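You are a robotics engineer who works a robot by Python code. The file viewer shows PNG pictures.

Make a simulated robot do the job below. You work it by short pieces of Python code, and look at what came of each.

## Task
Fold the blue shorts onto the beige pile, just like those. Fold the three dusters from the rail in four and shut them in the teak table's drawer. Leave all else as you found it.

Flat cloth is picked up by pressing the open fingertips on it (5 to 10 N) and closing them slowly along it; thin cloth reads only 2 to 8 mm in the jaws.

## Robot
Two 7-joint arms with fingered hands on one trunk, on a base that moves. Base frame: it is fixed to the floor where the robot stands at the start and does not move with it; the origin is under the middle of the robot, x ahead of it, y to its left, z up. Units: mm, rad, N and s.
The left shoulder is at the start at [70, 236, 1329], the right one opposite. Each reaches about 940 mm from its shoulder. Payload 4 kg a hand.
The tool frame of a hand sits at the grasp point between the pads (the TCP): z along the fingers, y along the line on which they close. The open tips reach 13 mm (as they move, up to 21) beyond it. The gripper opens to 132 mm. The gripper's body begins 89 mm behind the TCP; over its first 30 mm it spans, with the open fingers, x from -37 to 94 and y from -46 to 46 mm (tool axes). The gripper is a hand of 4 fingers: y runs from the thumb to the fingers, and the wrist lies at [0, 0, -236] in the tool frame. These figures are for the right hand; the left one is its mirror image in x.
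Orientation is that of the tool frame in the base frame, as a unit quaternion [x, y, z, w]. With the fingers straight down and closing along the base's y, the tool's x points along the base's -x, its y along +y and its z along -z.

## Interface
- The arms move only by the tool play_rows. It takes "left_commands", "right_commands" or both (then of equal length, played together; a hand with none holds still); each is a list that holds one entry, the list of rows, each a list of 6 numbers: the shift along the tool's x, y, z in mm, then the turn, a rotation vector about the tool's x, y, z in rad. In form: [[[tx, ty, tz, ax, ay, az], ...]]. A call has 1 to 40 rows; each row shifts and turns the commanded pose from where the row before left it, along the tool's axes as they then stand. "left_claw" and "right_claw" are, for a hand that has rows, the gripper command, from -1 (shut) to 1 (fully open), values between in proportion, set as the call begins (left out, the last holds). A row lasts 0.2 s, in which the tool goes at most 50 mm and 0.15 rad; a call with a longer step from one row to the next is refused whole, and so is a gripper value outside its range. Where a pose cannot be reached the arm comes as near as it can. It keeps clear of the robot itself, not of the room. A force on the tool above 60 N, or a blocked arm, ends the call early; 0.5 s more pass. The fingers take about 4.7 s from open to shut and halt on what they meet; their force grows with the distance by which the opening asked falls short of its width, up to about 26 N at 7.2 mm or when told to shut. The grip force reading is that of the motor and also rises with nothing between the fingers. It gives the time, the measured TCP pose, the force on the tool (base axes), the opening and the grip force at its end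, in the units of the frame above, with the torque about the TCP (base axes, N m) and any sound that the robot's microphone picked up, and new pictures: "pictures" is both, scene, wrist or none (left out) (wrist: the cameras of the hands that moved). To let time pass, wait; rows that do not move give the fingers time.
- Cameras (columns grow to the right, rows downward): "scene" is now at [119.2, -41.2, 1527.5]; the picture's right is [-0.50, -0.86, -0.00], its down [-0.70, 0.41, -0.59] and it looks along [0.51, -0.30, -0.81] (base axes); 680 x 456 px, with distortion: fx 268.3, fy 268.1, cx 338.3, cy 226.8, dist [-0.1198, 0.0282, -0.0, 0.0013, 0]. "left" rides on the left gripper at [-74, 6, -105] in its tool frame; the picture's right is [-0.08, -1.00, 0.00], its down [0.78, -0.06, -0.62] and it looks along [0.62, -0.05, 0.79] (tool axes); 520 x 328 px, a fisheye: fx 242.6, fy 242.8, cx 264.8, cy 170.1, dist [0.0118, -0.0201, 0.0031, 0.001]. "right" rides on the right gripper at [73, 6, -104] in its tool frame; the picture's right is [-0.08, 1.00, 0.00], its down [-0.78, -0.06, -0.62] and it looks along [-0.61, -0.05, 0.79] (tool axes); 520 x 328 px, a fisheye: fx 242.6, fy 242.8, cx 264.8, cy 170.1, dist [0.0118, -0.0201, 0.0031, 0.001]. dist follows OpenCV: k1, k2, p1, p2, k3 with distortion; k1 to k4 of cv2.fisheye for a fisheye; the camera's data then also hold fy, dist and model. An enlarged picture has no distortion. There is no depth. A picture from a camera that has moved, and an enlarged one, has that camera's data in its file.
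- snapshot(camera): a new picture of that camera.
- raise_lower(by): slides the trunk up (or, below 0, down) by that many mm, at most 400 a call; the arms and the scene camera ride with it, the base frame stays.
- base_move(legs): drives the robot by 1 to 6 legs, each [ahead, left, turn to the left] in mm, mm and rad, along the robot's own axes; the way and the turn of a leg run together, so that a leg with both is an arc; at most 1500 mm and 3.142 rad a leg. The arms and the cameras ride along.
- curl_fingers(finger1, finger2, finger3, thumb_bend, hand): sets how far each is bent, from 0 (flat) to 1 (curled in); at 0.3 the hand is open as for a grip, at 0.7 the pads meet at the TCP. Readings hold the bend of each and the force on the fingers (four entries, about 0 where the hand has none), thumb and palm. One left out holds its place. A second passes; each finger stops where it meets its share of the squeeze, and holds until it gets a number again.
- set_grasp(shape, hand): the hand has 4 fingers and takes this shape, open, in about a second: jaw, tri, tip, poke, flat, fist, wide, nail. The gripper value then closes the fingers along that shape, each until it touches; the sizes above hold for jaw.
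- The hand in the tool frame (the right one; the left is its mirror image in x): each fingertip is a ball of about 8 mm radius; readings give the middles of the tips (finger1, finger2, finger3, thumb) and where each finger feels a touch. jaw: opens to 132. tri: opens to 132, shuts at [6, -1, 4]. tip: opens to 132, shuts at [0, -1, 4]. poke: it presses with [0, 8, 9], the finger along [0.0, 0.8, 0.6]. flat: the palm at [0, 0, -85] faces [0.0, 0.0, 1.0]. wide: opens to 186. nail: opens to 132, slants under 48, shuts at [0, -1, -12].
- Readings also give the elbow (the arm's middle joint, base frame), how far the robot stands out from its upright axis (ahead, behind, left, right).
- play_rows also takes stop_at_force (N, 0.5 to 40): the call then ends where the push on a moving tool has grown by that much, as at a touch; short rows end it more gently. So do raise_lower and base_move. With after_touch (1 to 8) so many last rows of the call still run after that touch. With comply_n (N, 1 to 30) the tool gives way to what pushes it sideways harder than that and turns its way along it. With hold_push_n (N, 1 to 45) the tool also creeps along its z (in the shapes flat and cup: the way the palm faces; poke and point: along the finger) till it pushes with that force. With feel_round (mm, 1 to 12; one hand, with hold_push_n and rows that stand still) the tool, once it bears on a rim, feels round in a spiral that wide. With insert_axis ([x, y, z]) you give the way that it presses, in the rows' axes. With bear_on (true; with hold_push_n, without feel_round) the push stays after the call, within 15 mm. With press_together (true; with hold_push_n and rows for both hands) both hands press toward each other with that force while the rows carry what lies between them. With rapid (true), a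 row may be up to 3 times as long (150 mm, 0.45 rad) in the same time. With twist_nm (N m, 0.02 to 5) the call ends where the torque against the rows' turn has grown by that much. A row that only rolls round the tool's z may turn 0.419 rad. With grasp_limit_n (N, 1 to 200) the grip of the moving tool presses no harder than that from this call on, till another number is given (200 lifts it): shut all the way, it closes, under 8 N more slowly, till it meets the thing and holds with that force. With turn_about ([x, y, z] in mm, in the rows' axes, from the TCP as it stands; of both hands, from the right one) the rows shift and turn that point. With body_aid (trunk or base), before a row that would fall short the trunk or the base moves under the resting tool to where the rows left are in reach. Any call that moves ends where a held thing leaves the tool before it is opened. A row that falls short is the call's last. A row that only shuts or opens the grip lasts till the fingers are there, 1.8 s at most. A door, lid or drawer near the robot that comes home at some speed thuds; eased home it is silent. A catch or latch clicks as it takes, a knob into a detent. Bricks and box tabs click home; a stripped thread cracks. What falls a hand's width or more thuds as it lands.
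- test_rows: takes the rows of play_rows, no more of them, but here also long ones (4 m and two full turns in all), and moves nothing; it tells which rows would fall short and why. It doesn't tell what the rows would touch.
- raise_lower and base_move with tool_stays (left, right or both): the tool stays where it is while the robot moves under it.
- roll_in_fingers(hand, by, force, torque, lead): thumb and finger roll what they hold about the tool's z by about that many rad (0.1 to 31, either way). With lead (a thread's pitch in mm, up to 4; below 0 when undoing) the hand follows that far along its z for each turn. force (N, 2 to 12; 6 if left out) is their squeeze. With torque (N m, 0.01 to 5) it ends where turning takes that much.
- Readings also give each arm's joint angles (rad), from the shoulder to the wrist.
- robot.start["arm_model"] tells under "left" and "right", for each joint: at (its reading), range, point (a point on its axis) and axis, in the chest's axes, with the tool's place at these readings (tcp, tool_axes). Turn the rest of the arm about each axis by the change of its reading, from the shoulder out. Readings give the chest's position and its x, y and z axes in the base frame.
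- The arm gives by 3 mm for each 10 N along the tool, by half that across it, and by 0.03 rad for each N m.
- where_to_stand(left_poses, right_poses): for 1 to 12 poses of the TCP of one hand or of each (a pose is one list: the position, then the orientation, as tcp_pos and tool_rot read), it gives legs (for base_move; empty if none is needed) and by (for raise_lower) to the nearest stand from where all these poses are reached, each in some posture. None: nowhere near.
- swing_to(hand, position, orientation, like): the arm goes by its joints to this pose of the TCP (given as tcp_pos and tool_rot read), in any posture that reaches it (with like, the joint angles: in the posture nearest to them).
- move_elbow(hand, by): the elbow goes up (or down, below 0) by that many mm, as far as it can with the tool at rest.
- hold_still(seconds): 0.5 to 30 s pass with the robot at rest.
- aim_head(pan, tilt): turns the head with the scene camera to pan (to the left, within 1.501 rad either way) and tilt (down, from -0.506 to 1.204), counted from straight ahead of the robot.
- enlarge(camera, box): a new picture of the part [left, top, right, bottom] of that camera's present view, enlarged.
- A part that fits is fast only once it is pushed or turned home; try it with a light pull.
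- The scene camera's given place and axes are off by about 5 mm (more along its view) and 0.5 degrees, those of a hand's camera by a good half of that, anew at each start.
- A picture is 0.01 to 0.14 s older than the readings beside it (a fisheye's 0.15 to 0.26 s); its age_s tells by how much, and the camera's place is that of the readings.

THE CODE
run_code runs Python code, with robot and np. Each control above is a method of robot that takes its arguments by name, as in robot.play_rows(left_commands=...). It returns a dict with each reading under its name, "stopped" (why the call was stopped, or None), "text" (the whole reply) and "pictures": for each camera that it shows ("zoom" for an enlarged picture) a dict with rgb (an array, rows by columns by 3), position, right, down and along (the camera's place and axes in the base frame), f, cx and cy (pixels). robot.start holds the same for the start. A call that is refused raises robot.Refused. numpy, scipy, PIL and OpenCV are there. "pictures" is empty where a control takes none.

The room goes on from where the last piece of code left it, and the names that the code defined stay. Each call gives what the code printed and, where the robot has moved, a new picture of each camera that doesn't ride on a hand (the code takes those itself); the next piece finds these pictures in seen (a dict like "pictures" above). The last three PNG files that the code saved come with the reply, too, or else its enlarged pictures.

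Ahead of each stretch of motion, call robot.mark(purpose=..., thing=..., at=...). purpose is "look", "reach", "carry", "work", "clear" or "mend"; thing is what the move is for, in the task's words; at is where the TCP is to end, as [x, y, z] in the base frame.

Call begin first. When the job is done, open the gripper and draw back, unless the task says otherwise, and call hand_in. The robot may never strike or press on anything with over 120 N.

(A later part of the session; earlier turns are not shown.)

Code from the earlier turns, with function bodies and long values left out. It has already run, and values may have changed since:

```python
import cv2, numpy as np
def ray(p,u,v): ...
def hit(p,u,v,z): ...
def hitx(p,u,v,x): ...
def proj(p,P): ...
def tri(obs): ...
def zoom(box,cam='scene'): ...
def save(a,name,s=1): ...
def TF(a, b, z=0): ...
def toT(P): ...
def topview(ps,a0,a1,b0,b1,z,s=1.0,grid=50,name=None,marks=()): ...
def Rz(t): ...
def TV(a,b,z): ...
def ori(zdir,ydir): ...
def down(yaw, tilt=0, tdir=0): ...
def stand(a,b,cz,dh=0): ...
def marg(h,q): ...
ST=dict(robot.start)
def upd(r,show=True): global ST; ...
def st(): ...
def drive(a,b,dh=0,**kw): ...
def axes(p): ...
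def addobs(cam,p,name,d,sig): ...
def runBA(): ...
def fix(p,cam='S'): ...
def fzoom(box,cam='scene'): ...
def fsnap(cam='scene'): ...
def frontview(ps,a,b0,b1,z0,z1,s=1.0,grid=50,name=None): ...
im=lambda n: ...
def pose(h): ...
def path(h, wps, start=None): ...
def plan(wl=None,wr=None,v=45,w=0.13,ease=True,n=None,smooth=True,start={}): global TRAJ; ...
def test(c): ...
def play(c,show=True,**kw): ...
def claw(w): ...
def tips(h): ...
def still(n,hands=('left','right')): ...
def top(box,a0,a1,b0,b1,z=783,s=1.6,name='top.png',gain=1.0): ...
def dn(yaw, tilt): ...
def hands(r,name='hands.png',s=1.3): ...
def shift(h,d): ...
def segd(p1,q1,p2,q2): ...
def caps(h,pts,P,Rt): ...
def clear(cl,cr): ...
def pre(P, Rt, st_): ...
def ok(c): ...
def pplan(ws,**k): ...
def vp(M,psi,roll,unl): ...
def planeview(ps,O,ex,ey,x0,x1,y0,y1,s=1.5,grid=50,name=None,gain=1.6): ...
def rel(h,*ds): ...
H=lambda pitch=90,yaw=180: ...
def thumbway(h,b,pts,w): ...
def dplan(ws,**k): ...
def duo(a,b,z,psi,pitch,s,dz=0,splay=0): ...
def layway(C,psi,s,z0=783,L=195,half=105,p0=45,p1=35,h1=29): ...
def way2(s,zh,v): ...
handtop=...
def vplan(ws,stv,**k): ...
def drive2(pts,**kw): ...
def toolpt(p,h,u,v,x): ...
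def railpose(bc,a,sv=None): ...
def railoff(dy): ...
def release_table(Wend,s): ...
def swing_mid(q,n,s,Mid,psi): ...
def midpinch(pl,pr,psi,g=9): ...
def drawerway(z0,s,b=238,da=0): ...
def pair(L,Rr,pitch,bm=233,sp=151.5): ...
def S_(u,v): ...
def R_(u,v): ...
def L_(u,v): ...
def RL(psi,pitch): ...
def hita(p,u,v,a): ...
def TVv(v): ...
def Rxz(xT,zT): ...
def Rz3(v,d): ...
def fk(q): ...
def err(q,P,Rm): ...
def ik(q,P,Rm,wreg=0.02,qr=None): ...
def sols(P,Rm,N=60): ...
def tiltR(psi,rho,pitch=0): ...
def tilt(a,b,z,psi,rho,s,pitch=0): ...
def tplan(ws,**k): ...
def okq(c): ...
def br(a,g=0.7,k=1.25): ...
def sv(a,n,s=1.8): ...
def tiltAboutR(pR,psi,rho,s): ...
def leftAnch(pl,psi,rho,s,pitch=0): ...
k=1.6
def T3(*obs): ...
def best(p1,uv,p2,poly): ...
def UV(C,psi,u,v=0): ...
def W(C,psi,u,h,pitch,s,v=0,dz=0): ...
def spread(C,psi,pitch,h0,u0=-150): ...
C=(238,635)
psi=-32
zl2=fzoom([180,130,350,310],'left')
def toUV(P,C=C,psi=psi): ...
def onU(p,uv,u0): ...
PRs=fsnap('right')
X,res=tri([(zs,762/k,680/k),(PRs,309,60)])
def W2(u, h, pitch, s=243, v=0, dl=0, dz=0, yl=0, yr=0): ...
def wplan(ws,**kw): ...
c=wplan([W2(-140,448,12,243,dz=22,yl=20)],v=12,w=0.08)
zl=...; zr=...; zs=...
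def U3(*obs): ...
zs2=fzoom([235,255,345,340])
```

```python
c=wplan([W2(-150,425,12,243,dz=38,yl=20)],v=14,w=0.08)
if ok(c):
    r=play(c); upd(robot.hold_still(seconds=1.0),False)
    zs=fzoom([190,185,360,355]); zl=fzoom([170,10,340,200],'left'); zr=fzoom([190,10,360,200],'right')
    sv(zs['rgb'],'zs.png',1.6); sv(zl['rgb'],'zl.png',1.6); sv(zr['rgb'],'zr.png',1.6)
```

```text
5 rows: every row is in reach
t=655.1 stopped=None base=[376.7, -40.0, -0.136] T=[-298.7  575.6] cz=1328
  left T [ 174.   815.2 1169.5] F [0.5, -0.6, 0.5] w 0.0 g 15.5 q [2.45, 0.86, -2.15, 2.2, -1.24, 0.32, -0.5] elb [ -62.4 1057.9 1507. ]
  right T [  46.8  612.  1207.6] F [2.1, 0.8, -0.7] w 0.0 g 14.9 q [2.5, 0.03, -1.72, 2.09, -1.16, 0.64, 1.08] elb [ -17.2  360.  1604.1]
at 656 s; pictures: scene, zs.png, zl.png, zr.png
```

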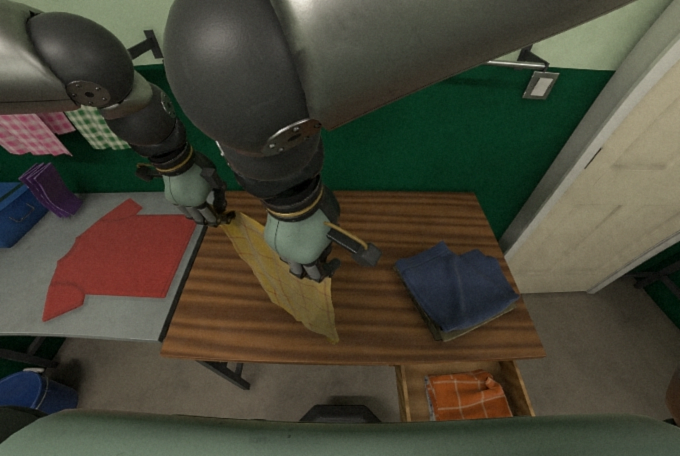

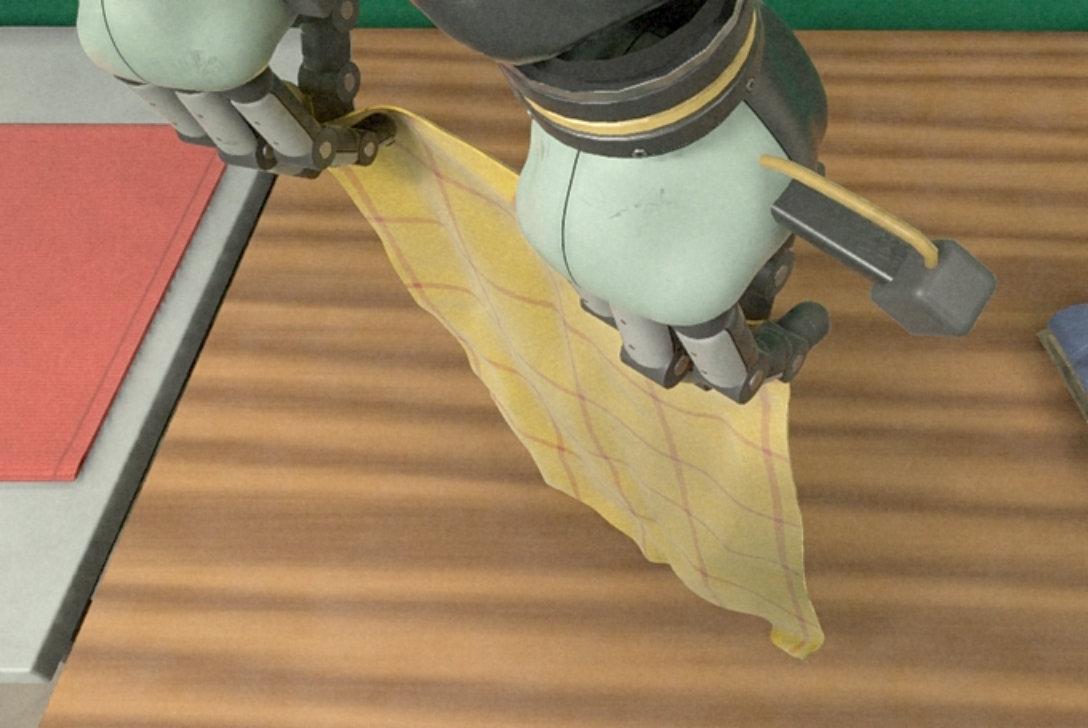

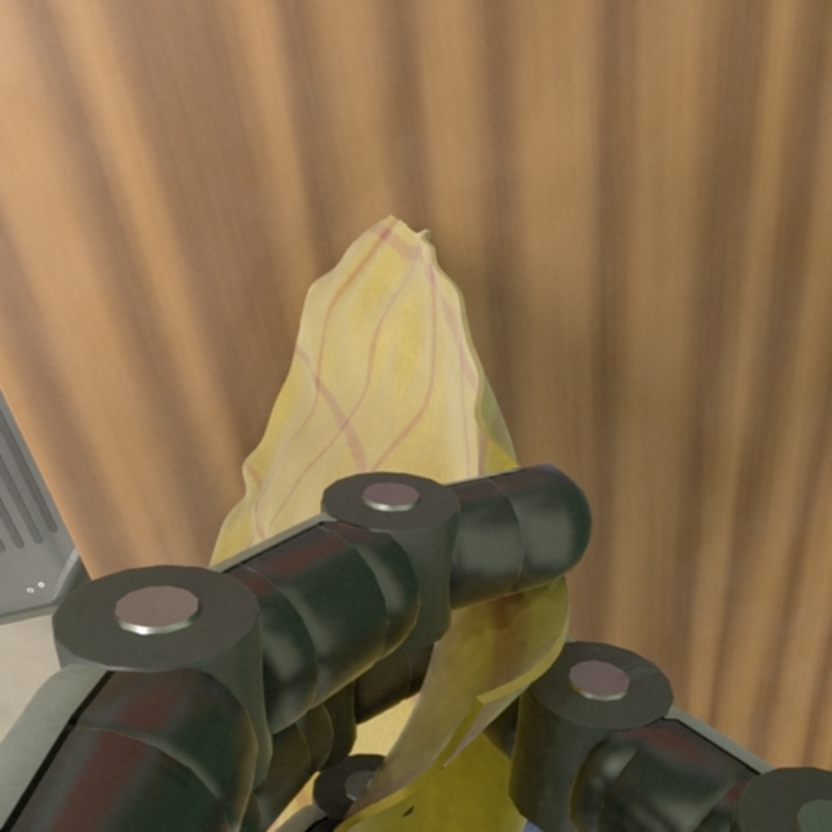

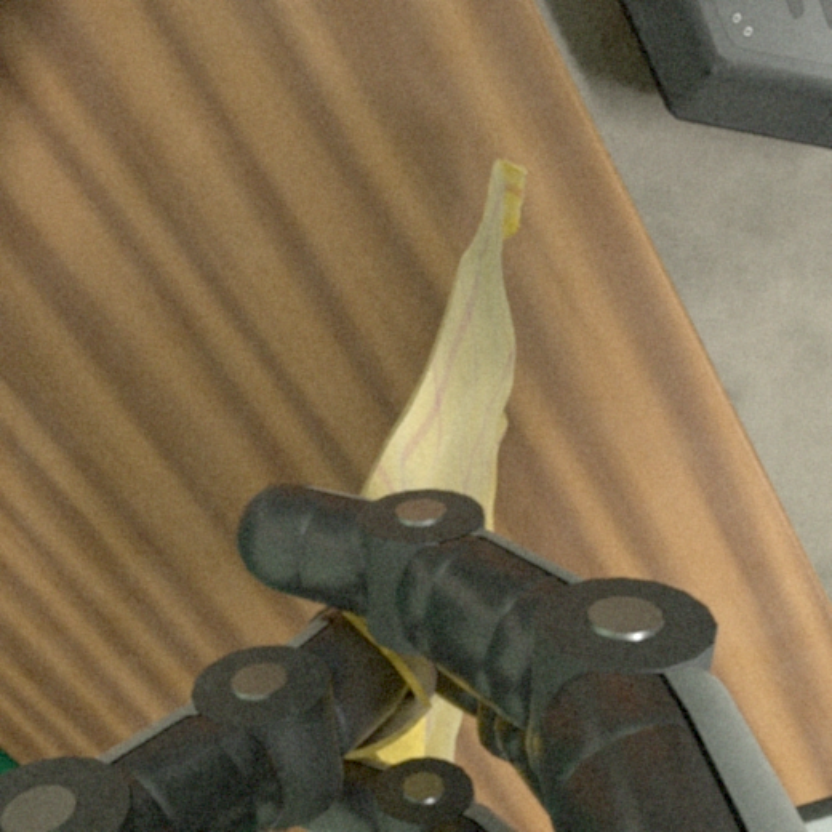

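```python
print('botL',U3((zs,548,484),(zl,392,214)),U3((zs,548,484),(zl,428,232)))
print('l1r5',U3((zs,559,449),(zl,387,232)))
print('bump',U3((zs,650,560),(zl,246,462)))
print('botR',U3((zs,803,658),(zr,512,162)))
print('l1 rows',U3((zs,418,287),(zl,470,390)))
```

```text
botL (array([-100.,  133.,  -84.]), [7.0, 7.0]) (array([-89., 133., -82.]), [18.2, 18.2])
l1r5 (array([-95., 126., -42.]), [4.7, 4.7])
bump (array([-137.,   -6.,    4.]), [3.7, 3.7])
botR (array([-145., -144.,   64.]), [1.7, 1.7])
l1 rows (array([-126.,  128.,  238.]), [10.0, 10.0])
at 656 s; pictures: none, as the robot has not moved
```

```python
ws=[W2(-135,395,12,243,dz=34,yl=18),W2(-85,372,8,243,dz=26,yl=14),W2(-15,360,5,243,dz=21,yl=12),W2(40,335,3,243,dz=20,yl=10),W2(88,268,3,243,dz=20,yl=10),W2(122,185,5,243,dz=20,yl=10)]
c=wplan(ws,v=20,w=0.08)
if ok(c):
    robot.mark(purpose="work",thing="yellow duster",at=[float(x) for x in W2(-70,25,30)[1][0]])
    r=play(c); upd(robot.hold_still(seconds=0.5),False)
    S,zz=top([220,200,400,350],20,480,420,900,785,1.9)
    sv(zz['rgb'],'zs.png',1.6)
```

```text
22 rows: every row is in reach
t=661.3 stopped=None base=[376.7, -40.0, -0.136] T=[-298.7  575.6] cz=1328
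  left T [405.3 671.6 946.4] F [-0.6, -1.7, 0.1] w 0.0 g 14.5 q [1.66, 0.02, -2.22, 0.78, -1.06, 0.46, -1.08] elb [ 117.   793.4 1339.1]
  right T [279.1 465.1 970.2] F [2.6, 2.0, -0.6] w 0.0 g 14.5 q [1.88, 0.27, -2.2, 1.58, -1.05, 0.2, 0.28] elb [ 101.2  274.1 1415. ]
at 662 s; pictures: scene, top.png, zs.png
```

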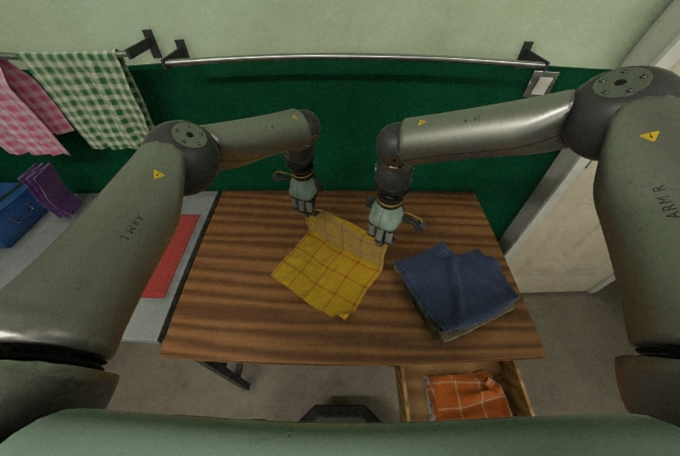

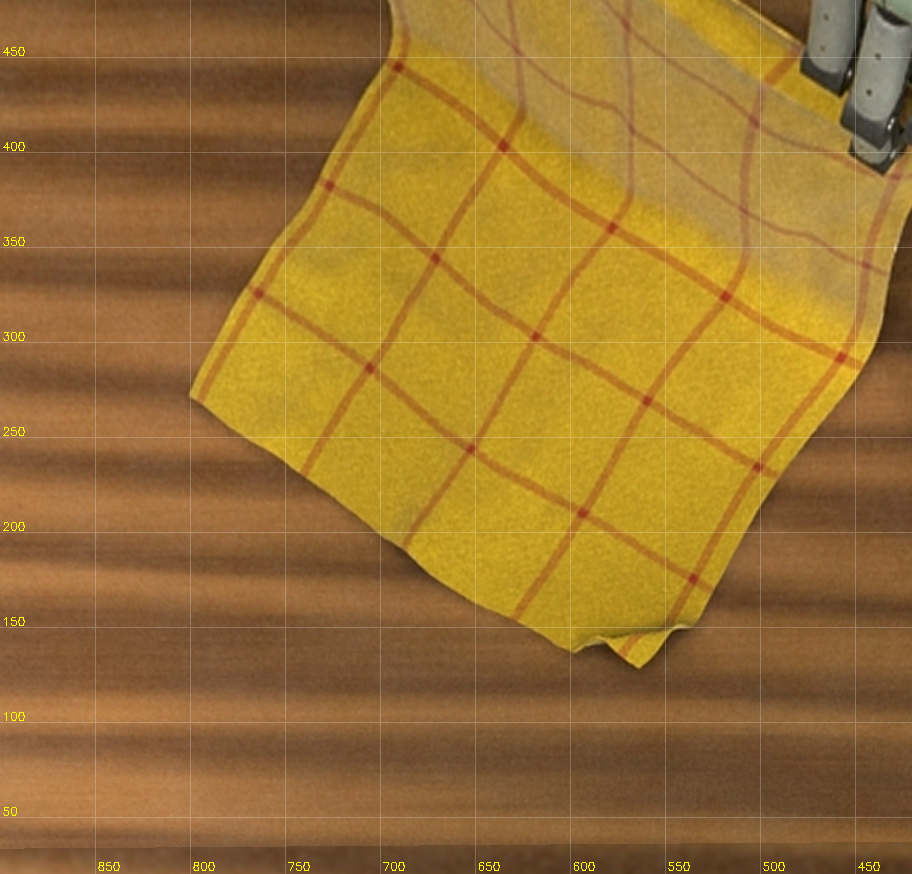

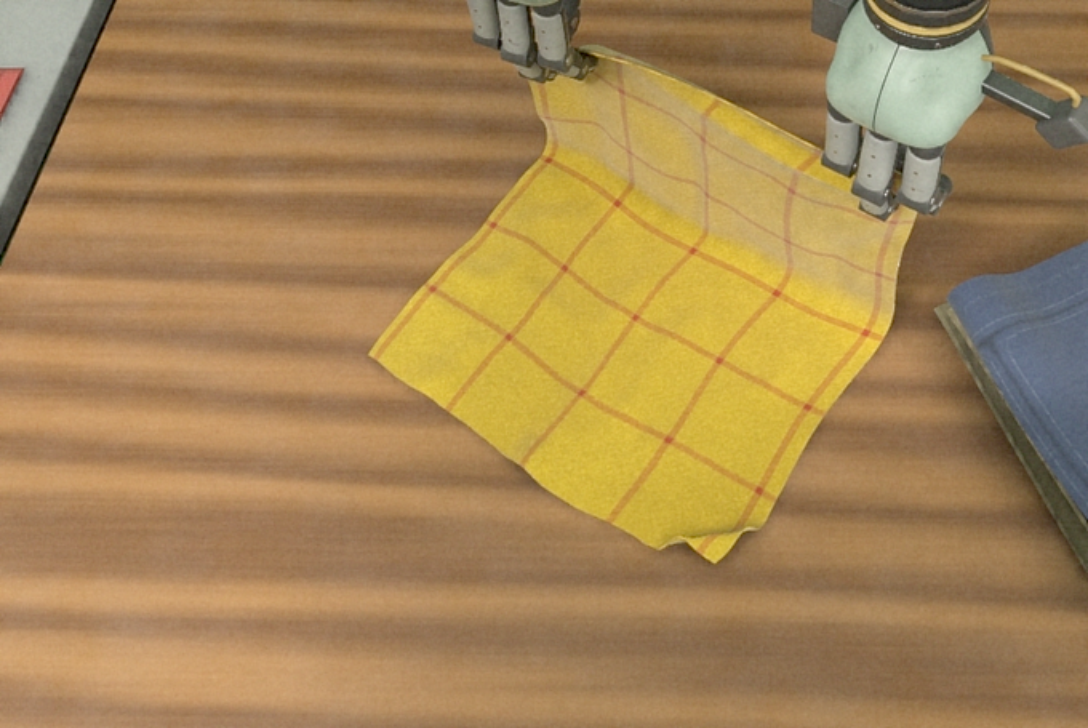

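```python
def FB(u,h,p,v=15,y=8): return W2(u,h,p,243,v=v,dl=0.1*(150-u),dz=0.1*h,yl=y)
ws=[FB(62,161,12,8),FB(12,120,20,13),FB(-16,72,27),FB(-26,34,30)]
c=wplan(ws,v=16,w=0.08)
if ok(c):
    r=play(c); upd(robot.hold_still(seconds=0.5),False)
    S,zz=top([230,200,410,350],60,520,400,880,788,1.9)
    PL=fsnap('left'); PR=fsnap('right'); save(np.hstack([br(PL['rgb'],0.8,1.1),br(PR['rgb'],0.8,1.1)]).clip(0,255),'hands.png',1.3)
    sv(zz['rgb'],'zs.png',1.6)
```

```text
17 rows: every row is in reach
t=665.6 stopped=None base=[376.7, -40.0, -0.136] T=[-298.7  575.6] cz=1328
  left T [301.9 755.5 814. ] F [0.5, -1.0, 0.6] w 0.0 g 15.0 q [1.42, 0.69, -2.15, 1.65, -0.41, -0.4, -1.19] elb [  47.3 1012.8 1268.1]
  right T [159.8 560.7 817.3] F [2.6, 1.2, -0.2] w 0.0 g 15.0 q [1.5, -0.25, -2.31, 1.6, -1.28, -0.43, 0.96] elb [  97.5  449.3 1282. ]
at 666 s; pictures: scene, top.png, hands.png, zs.png
```

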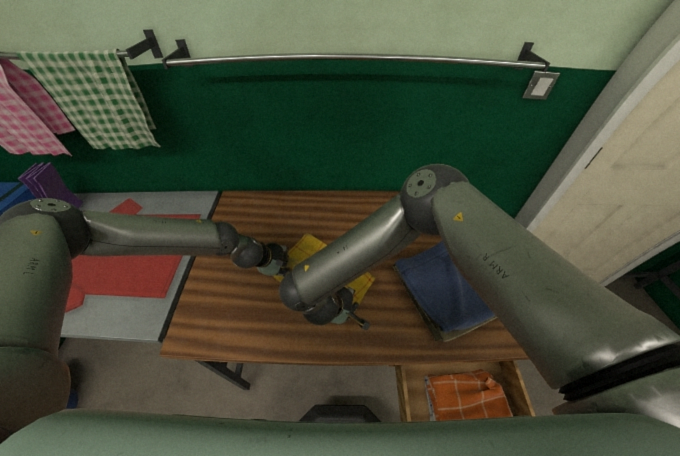

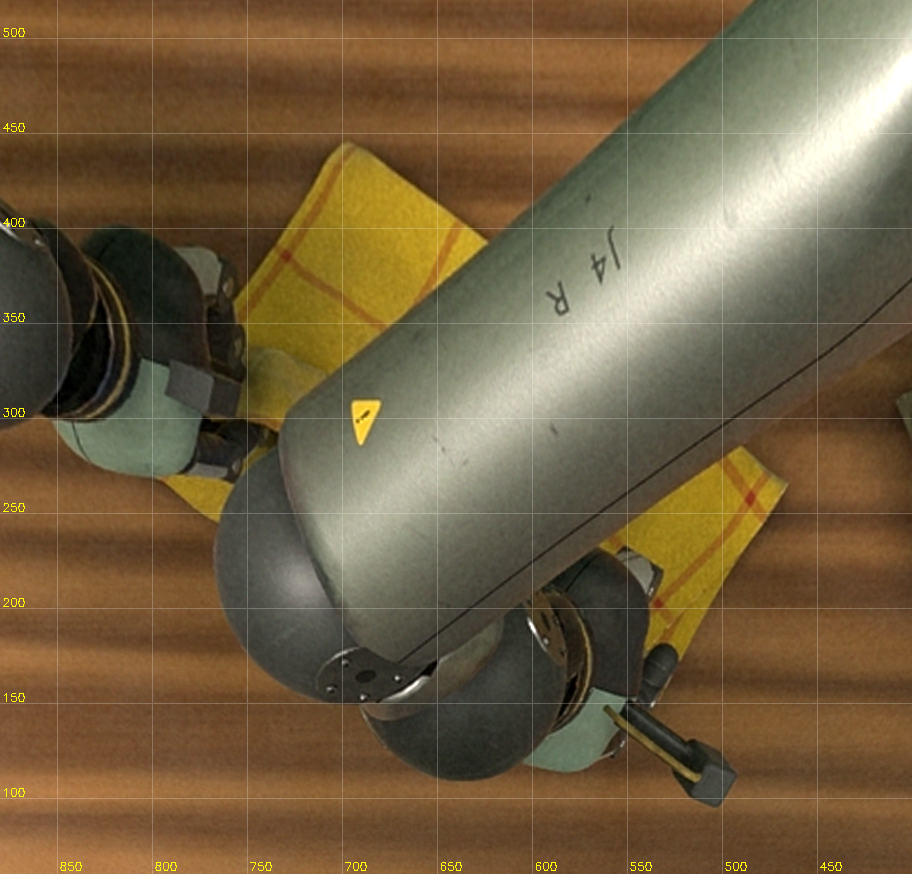

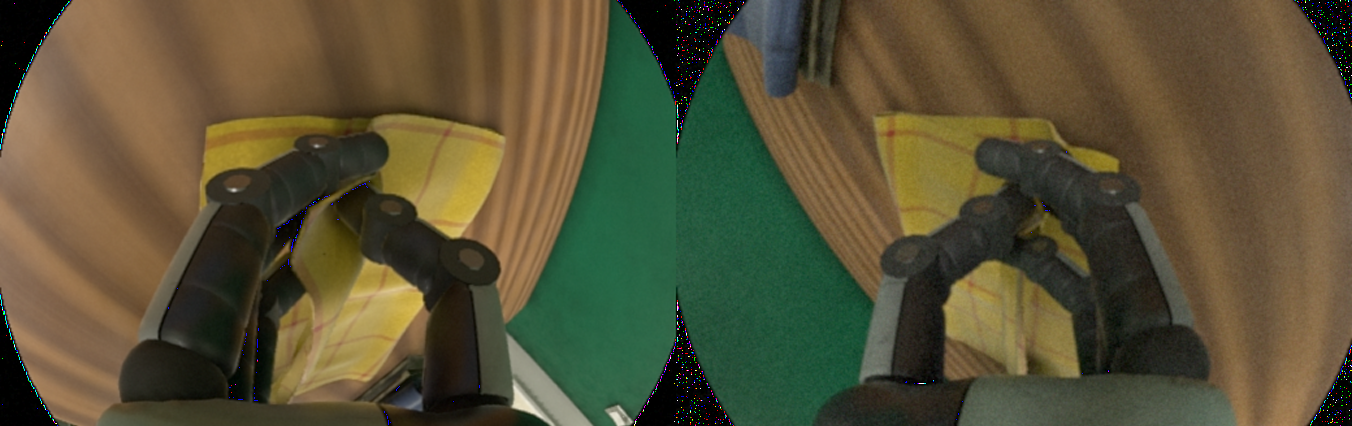

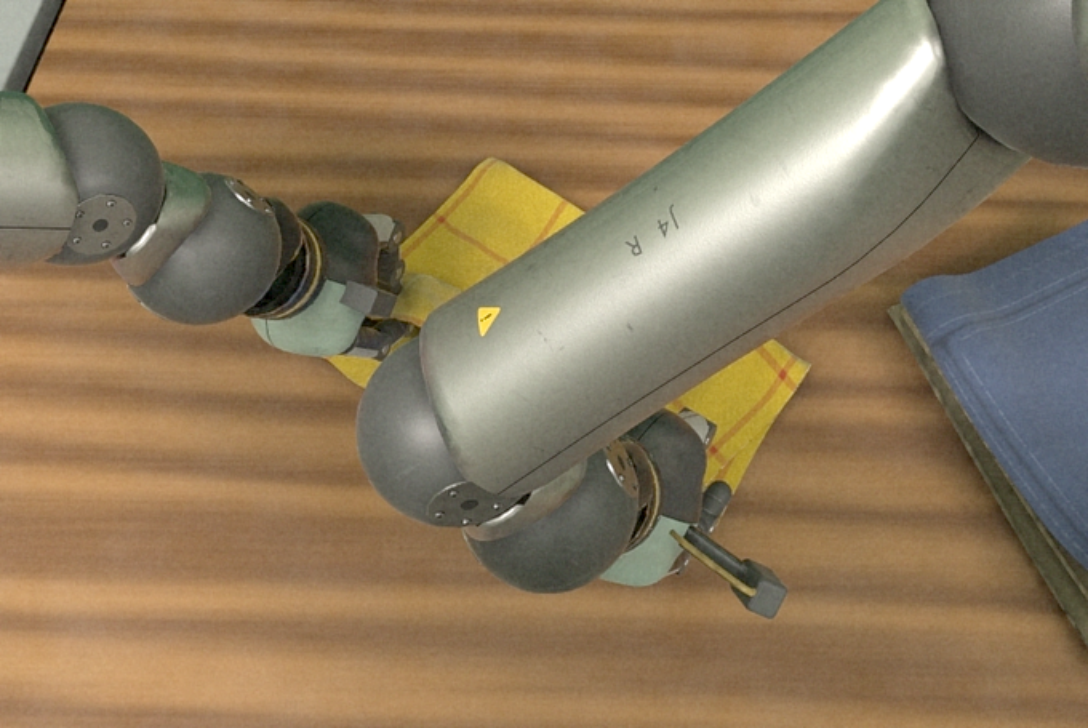

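```python
zr=fzoom([130,40,380,240],'right'); zl=fzoom([140,50,410,250],'left'); sv(zr['rgb'],'zr.png',1.8); sv(zl['rgb'],'zl.png',1.8)
for n,(p,uv) in dict(Rfold=(PR,(875-676,118)),Rbend=(PR,(1050-676,120)),Rcorner=(PR,(1118-676,160)),Rcross=(PR,(886-676,134)),Lfold=(PL,(504,137)),Lcorner=(PL,(207,127)),Lcross=(PL,(440,133))).items():
    print(n,toUV(hit(p,uv[0]/1.3,uv[1]/1.3,786)).round())
print([toUV(pose(h)[0]).round() for h in('left','right')])
```

```text
Rfold [ 108. -122.    3.]
Rbend [ -25. -129.    3.]
Rcorner [ -57. -115.    3.]
Rcross [ 100. -110.    3.]
Lfold [142. 162.   3.]
Lcorner [-60. 161.   3.]
Lcross [ 67. 160.   3.]
[array([-10., 136.,  31.]), array([ -27., -104.,   35.])]
at 666 s; pictures: zr.png, zl.png
```

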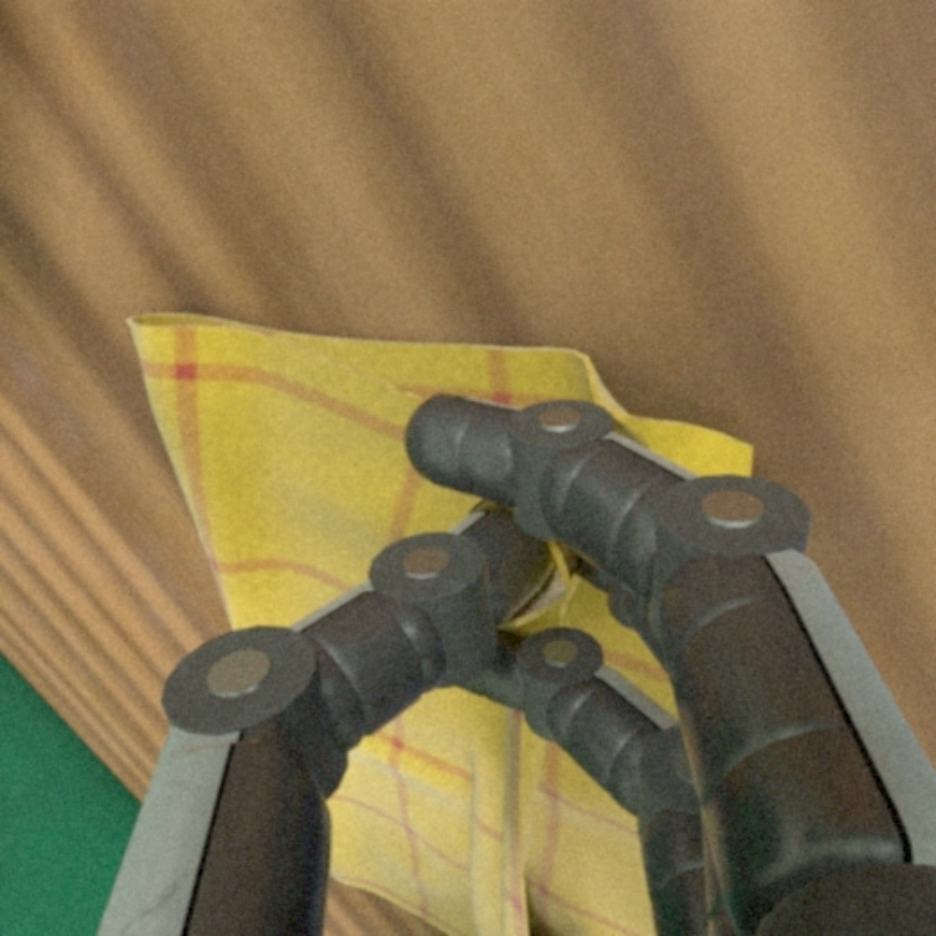

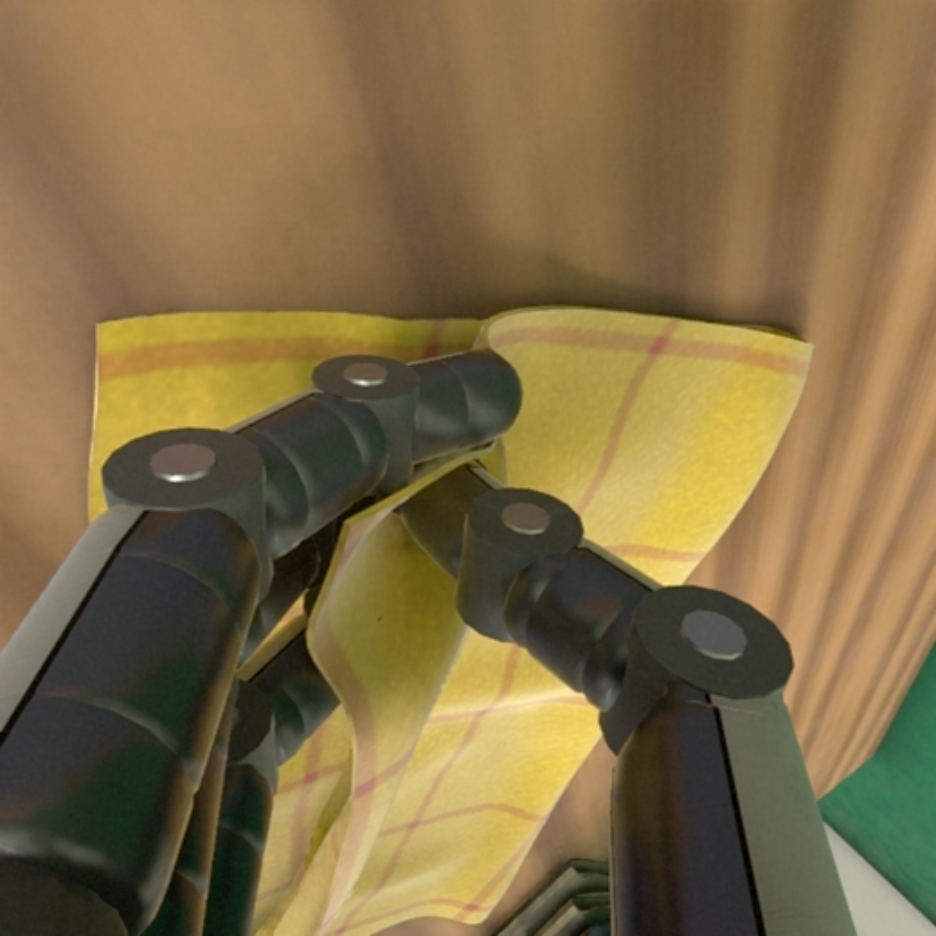

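```python
zl2=fzoom([180,200,340,320],'left'); zr2=fzoom([220,110,340,220],'right'); sv(zl2['rgb'],'zl2.png',1.8); sv(zr2['rgb'],'zr2.png',1.8)
handtop(PL,PR,80,480,420,860,788,1.7)
```

```text
at 666 s; pictures: zl2.png, zr2.png, tv.png
```

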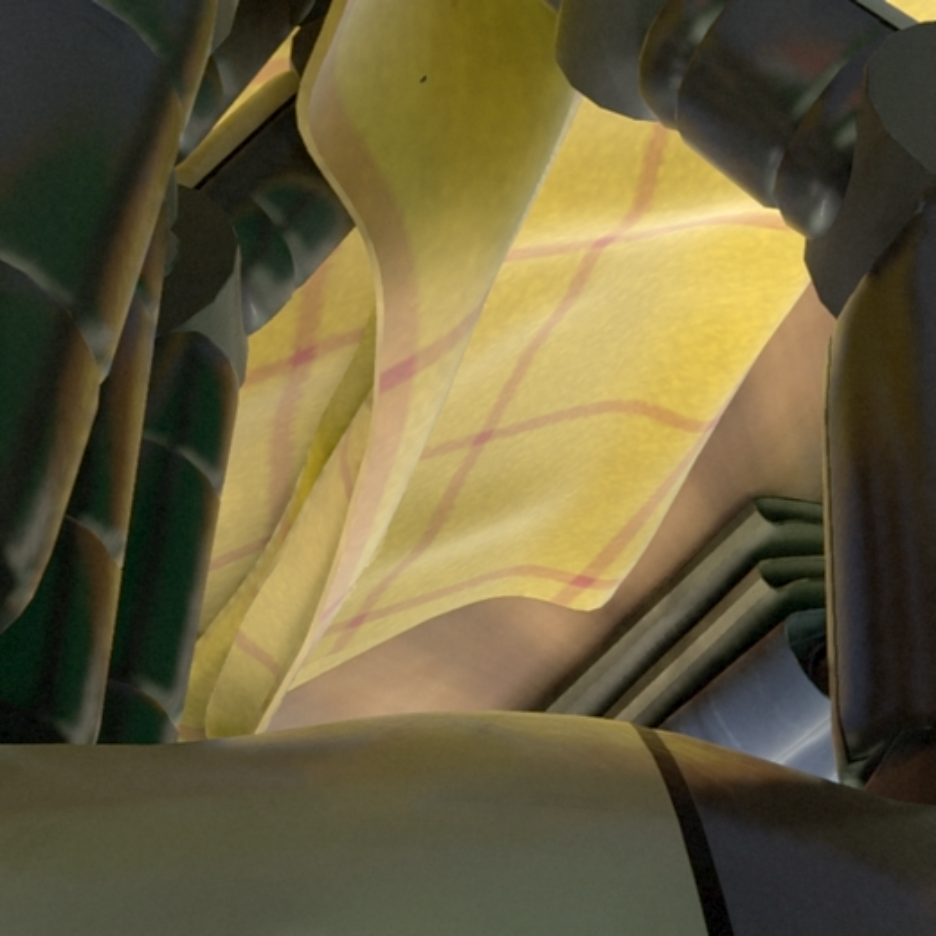

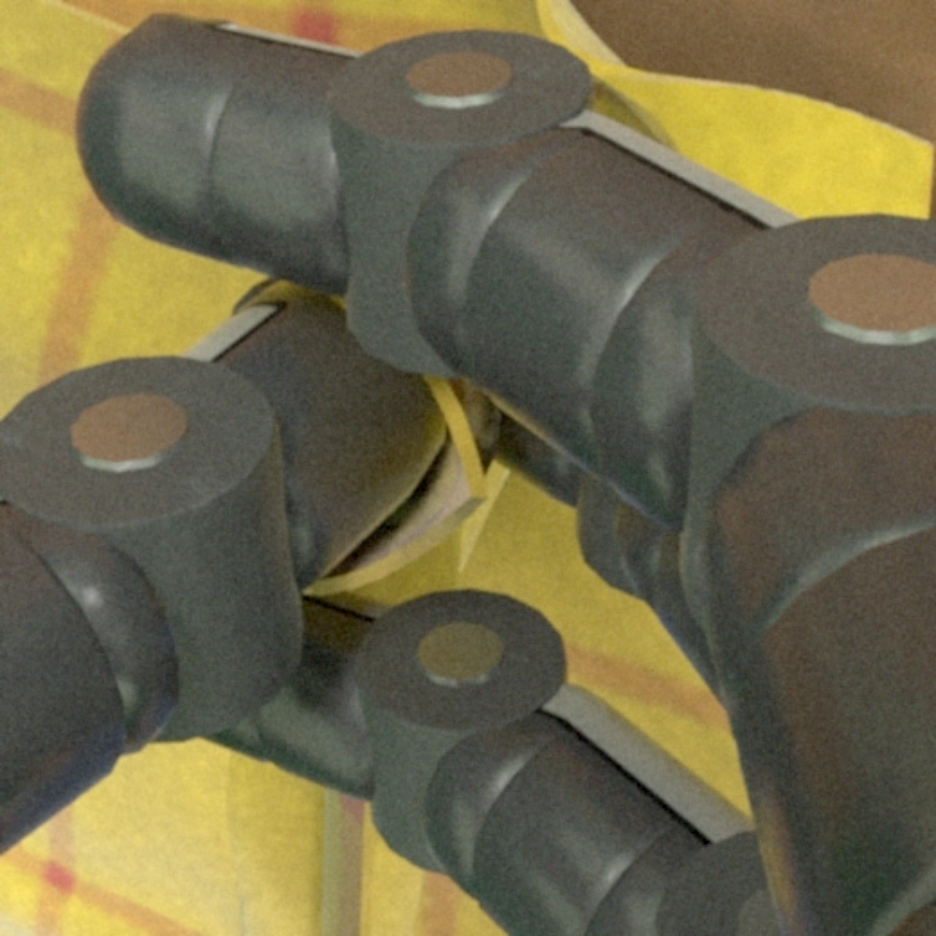

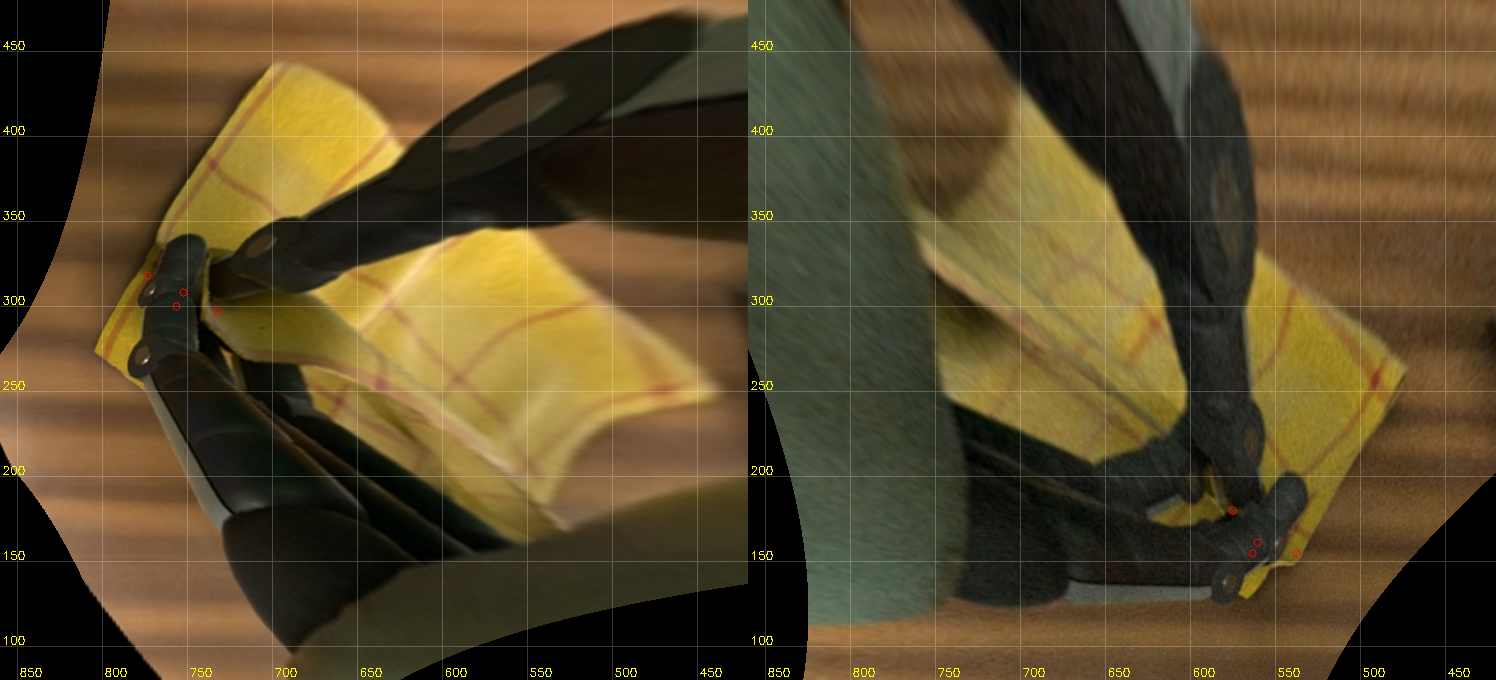

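```python
ws=[FB(0,108,22),FB(62,165,10),FB(150,188,2)]
c=wplan(ws,v=20,w=0.09)
if ok(c):
    robot.mark(purpose="mend",thing="yellow duster",at=[float(x) for x in FB(-27,25,30)[1][0]])
    r=play(c)
    S,zz=top([230,200,410,350],60,520,400,880,786,1.9)
    PL=fsnap('left'); PR=fsnap('right'); save(np.hstack([br(PL['rgb'],0.8,1.1),br(PR['rgb'],0.8,1.1)]).clip(0,255),'hands.png',1.3)
```

```text
15 rows: every row is in reach
t=673.2 stopped=None base=[376.7, -40.0, -0.136] T=[-298.7  575.6] cz=1327
  left T [436.9 672.9 952.5] F [1.4, -0.2, 0.1] w 0.0 g 15.1 q [1.12, -0.11, -0.04, 0.49, -0.78, -1.58, -2.66] elb [  93.9  771.  1206. ]
  right T [309.7 465.3 970.7] F [0.9, 0.6, -0.4] w 0.0 g 14.8 q [1.81, 0.25, -2.14, 1.39, -1.11, 0.28, 0.13] elb [ 107.3  280.  1392.9]
at 674 s; pictures: scene, top.png, hands.png
```

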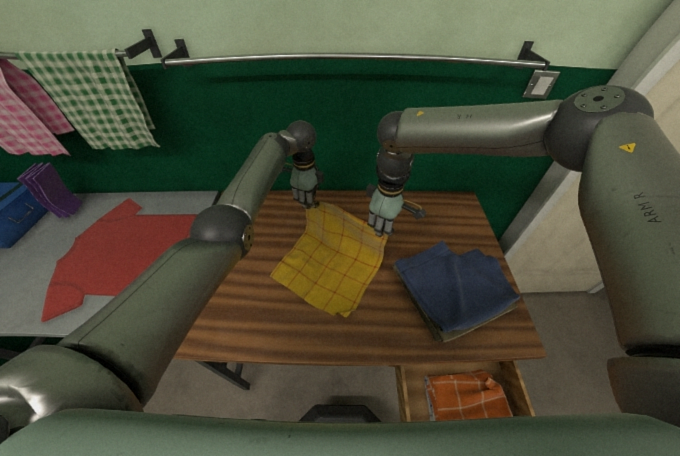

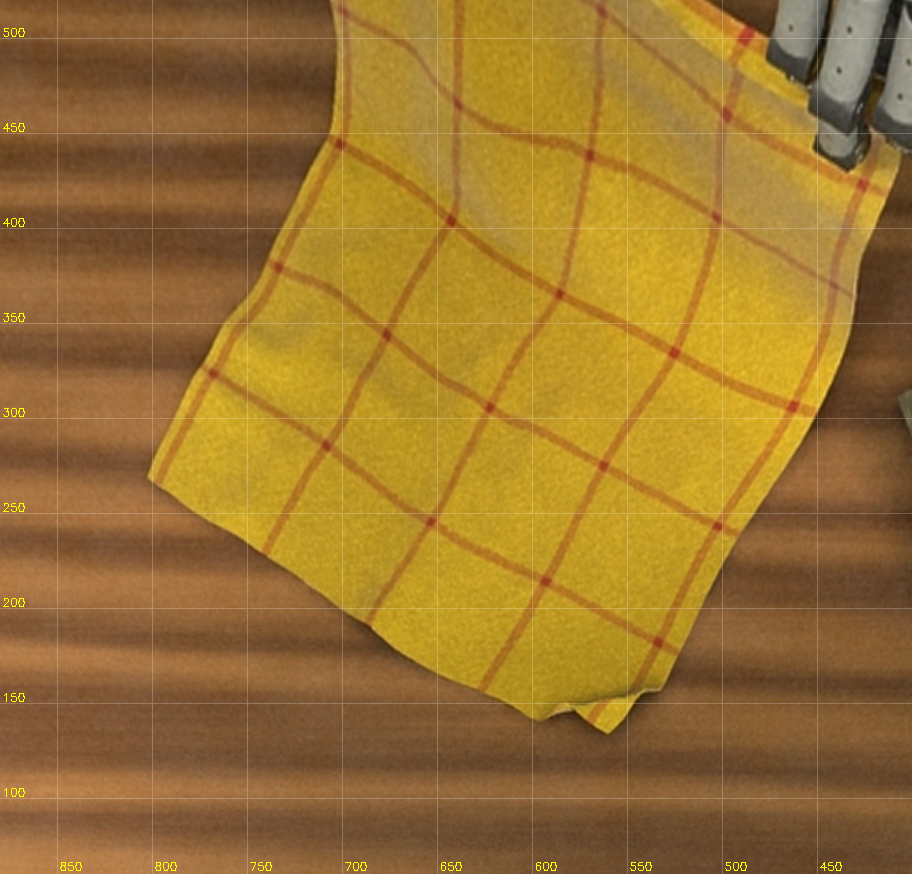

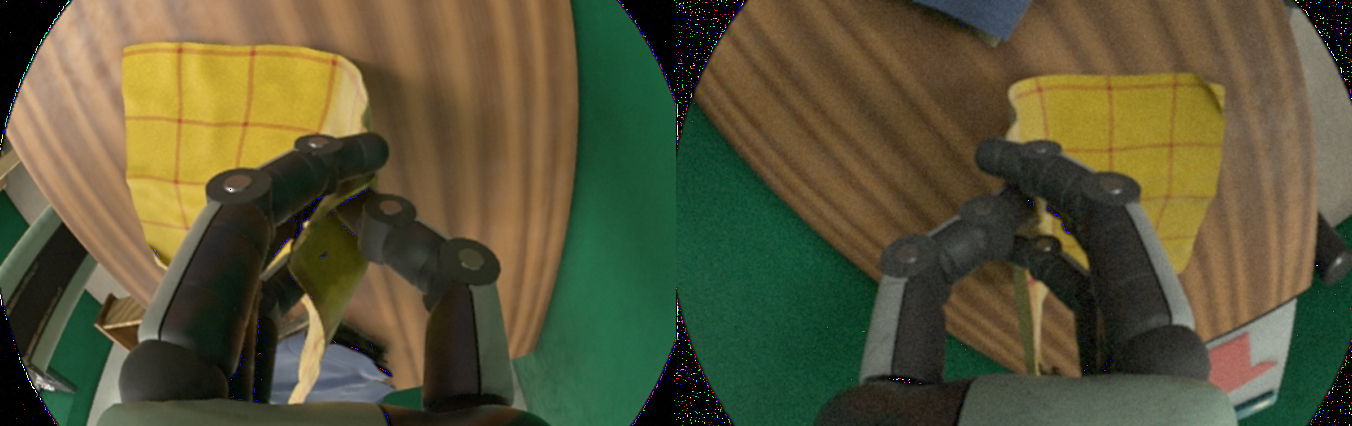

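```python
ws=[FB(102,133,8),FB(52,82,17),FB(12,46,25),FB(-24,26,30)]
c=wplan(ws,v=14,w=0.08); ok(c)
print(ST['left_joint angles'],[j['range'] for j in robot.start['arm_model']['left']['joints']] if 'joints' in robot.start['arm_model']['left'] else robot.start['arm_model']['left'])
```

```text
20 rows: every row is in reach
[1.124, -0.113, -0.035, 0.494, -0.785, -1.578, -2.655] {'at': [0.20926, -0.04468, -0.79796, 1.81636, 0.28972, -1.99962, 2.09963], 'range': [[-1.15192, 2.96706], [-0.40143, 2.56563], [-2.56563, 2.56563], [0.03491, 2.51327], [-1.46608, 1.46608], [-2.00713, 2.00713], [-3.00197, 3.00197]], 'point': [[66.7, 165.1, 0.1], [66.7, 238.3, -0.1], [88.5, 233.5, -101.8], [160.8, 199.6, -333.6], [341.8, 1.7, -246.7], [403.1, -33.9, -213.1], [403.6, -34.5, -268.1]], 'axis': [[0.0, -1.0, 0.0021], [0.9776, 0.0004, 0.2102], [-0.21, 0.0468, 0.9766], [-0.7065, -0.6978, -0.1185], [-0.368, 0.2192, 0.9036], [-0.5043, -0.8635, 0.004], [-0.0098, 0.0104, 0.9999]], 'slides': [False, False, False, False, False, False, False], 'tcp': [405.4, -36.4, -449.4], 'tool_axes': [[-1.0, -0.0004, -0.0098], [-0.0003, 0.9999, -0.0104], [0.0098, -0.0104, -0.9999]]}
at 674 s; pictures: scene
```

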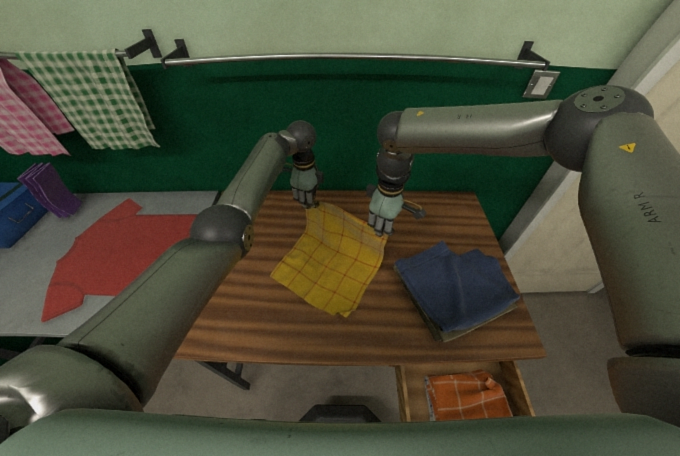

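```python
robot.mark(purpose="work",thing="yellow duster",at=[float(x) for x in ws[-1][1][0]])
r=play(c); upd(robot.hold_still(seconds=0.5),False)
S,zz=top([230,200,410,350],60,520,400,880,788,1.9)
zr=fzoom([110,40,380,260],'right'); zl=fzoom([140,50,410,300],'left'); sv(zr['rgb'],'zr.png',1.8); sv(zl['rgb'],'zl.png',1.8)
```

```text
t=678.6 stopped=None base=[376.7, -40.0, -0.136] T=[-298.7  575.6] cz=1327
  left T [304.6 755.1 808. ] F [1.4, -0.3, 1.0] w 0.0 g 15.4 q [0.21, 0.24, -0.12, 1.57, -0.88, -1.04, -2.5] elb [-130.3  890.6 1003. ]
  right T [161.3 557.8 809.2] F [1.5, 0.8, -0.2] w 0.0 g 14.6 q [1.45, -0.22, -2.28, 1.58, -1.29, -0.48, 0.91] elb [  99.1  438.4 1267. ]
at 679 s; pictures: scene, top.png, zr.png, zl.png
```

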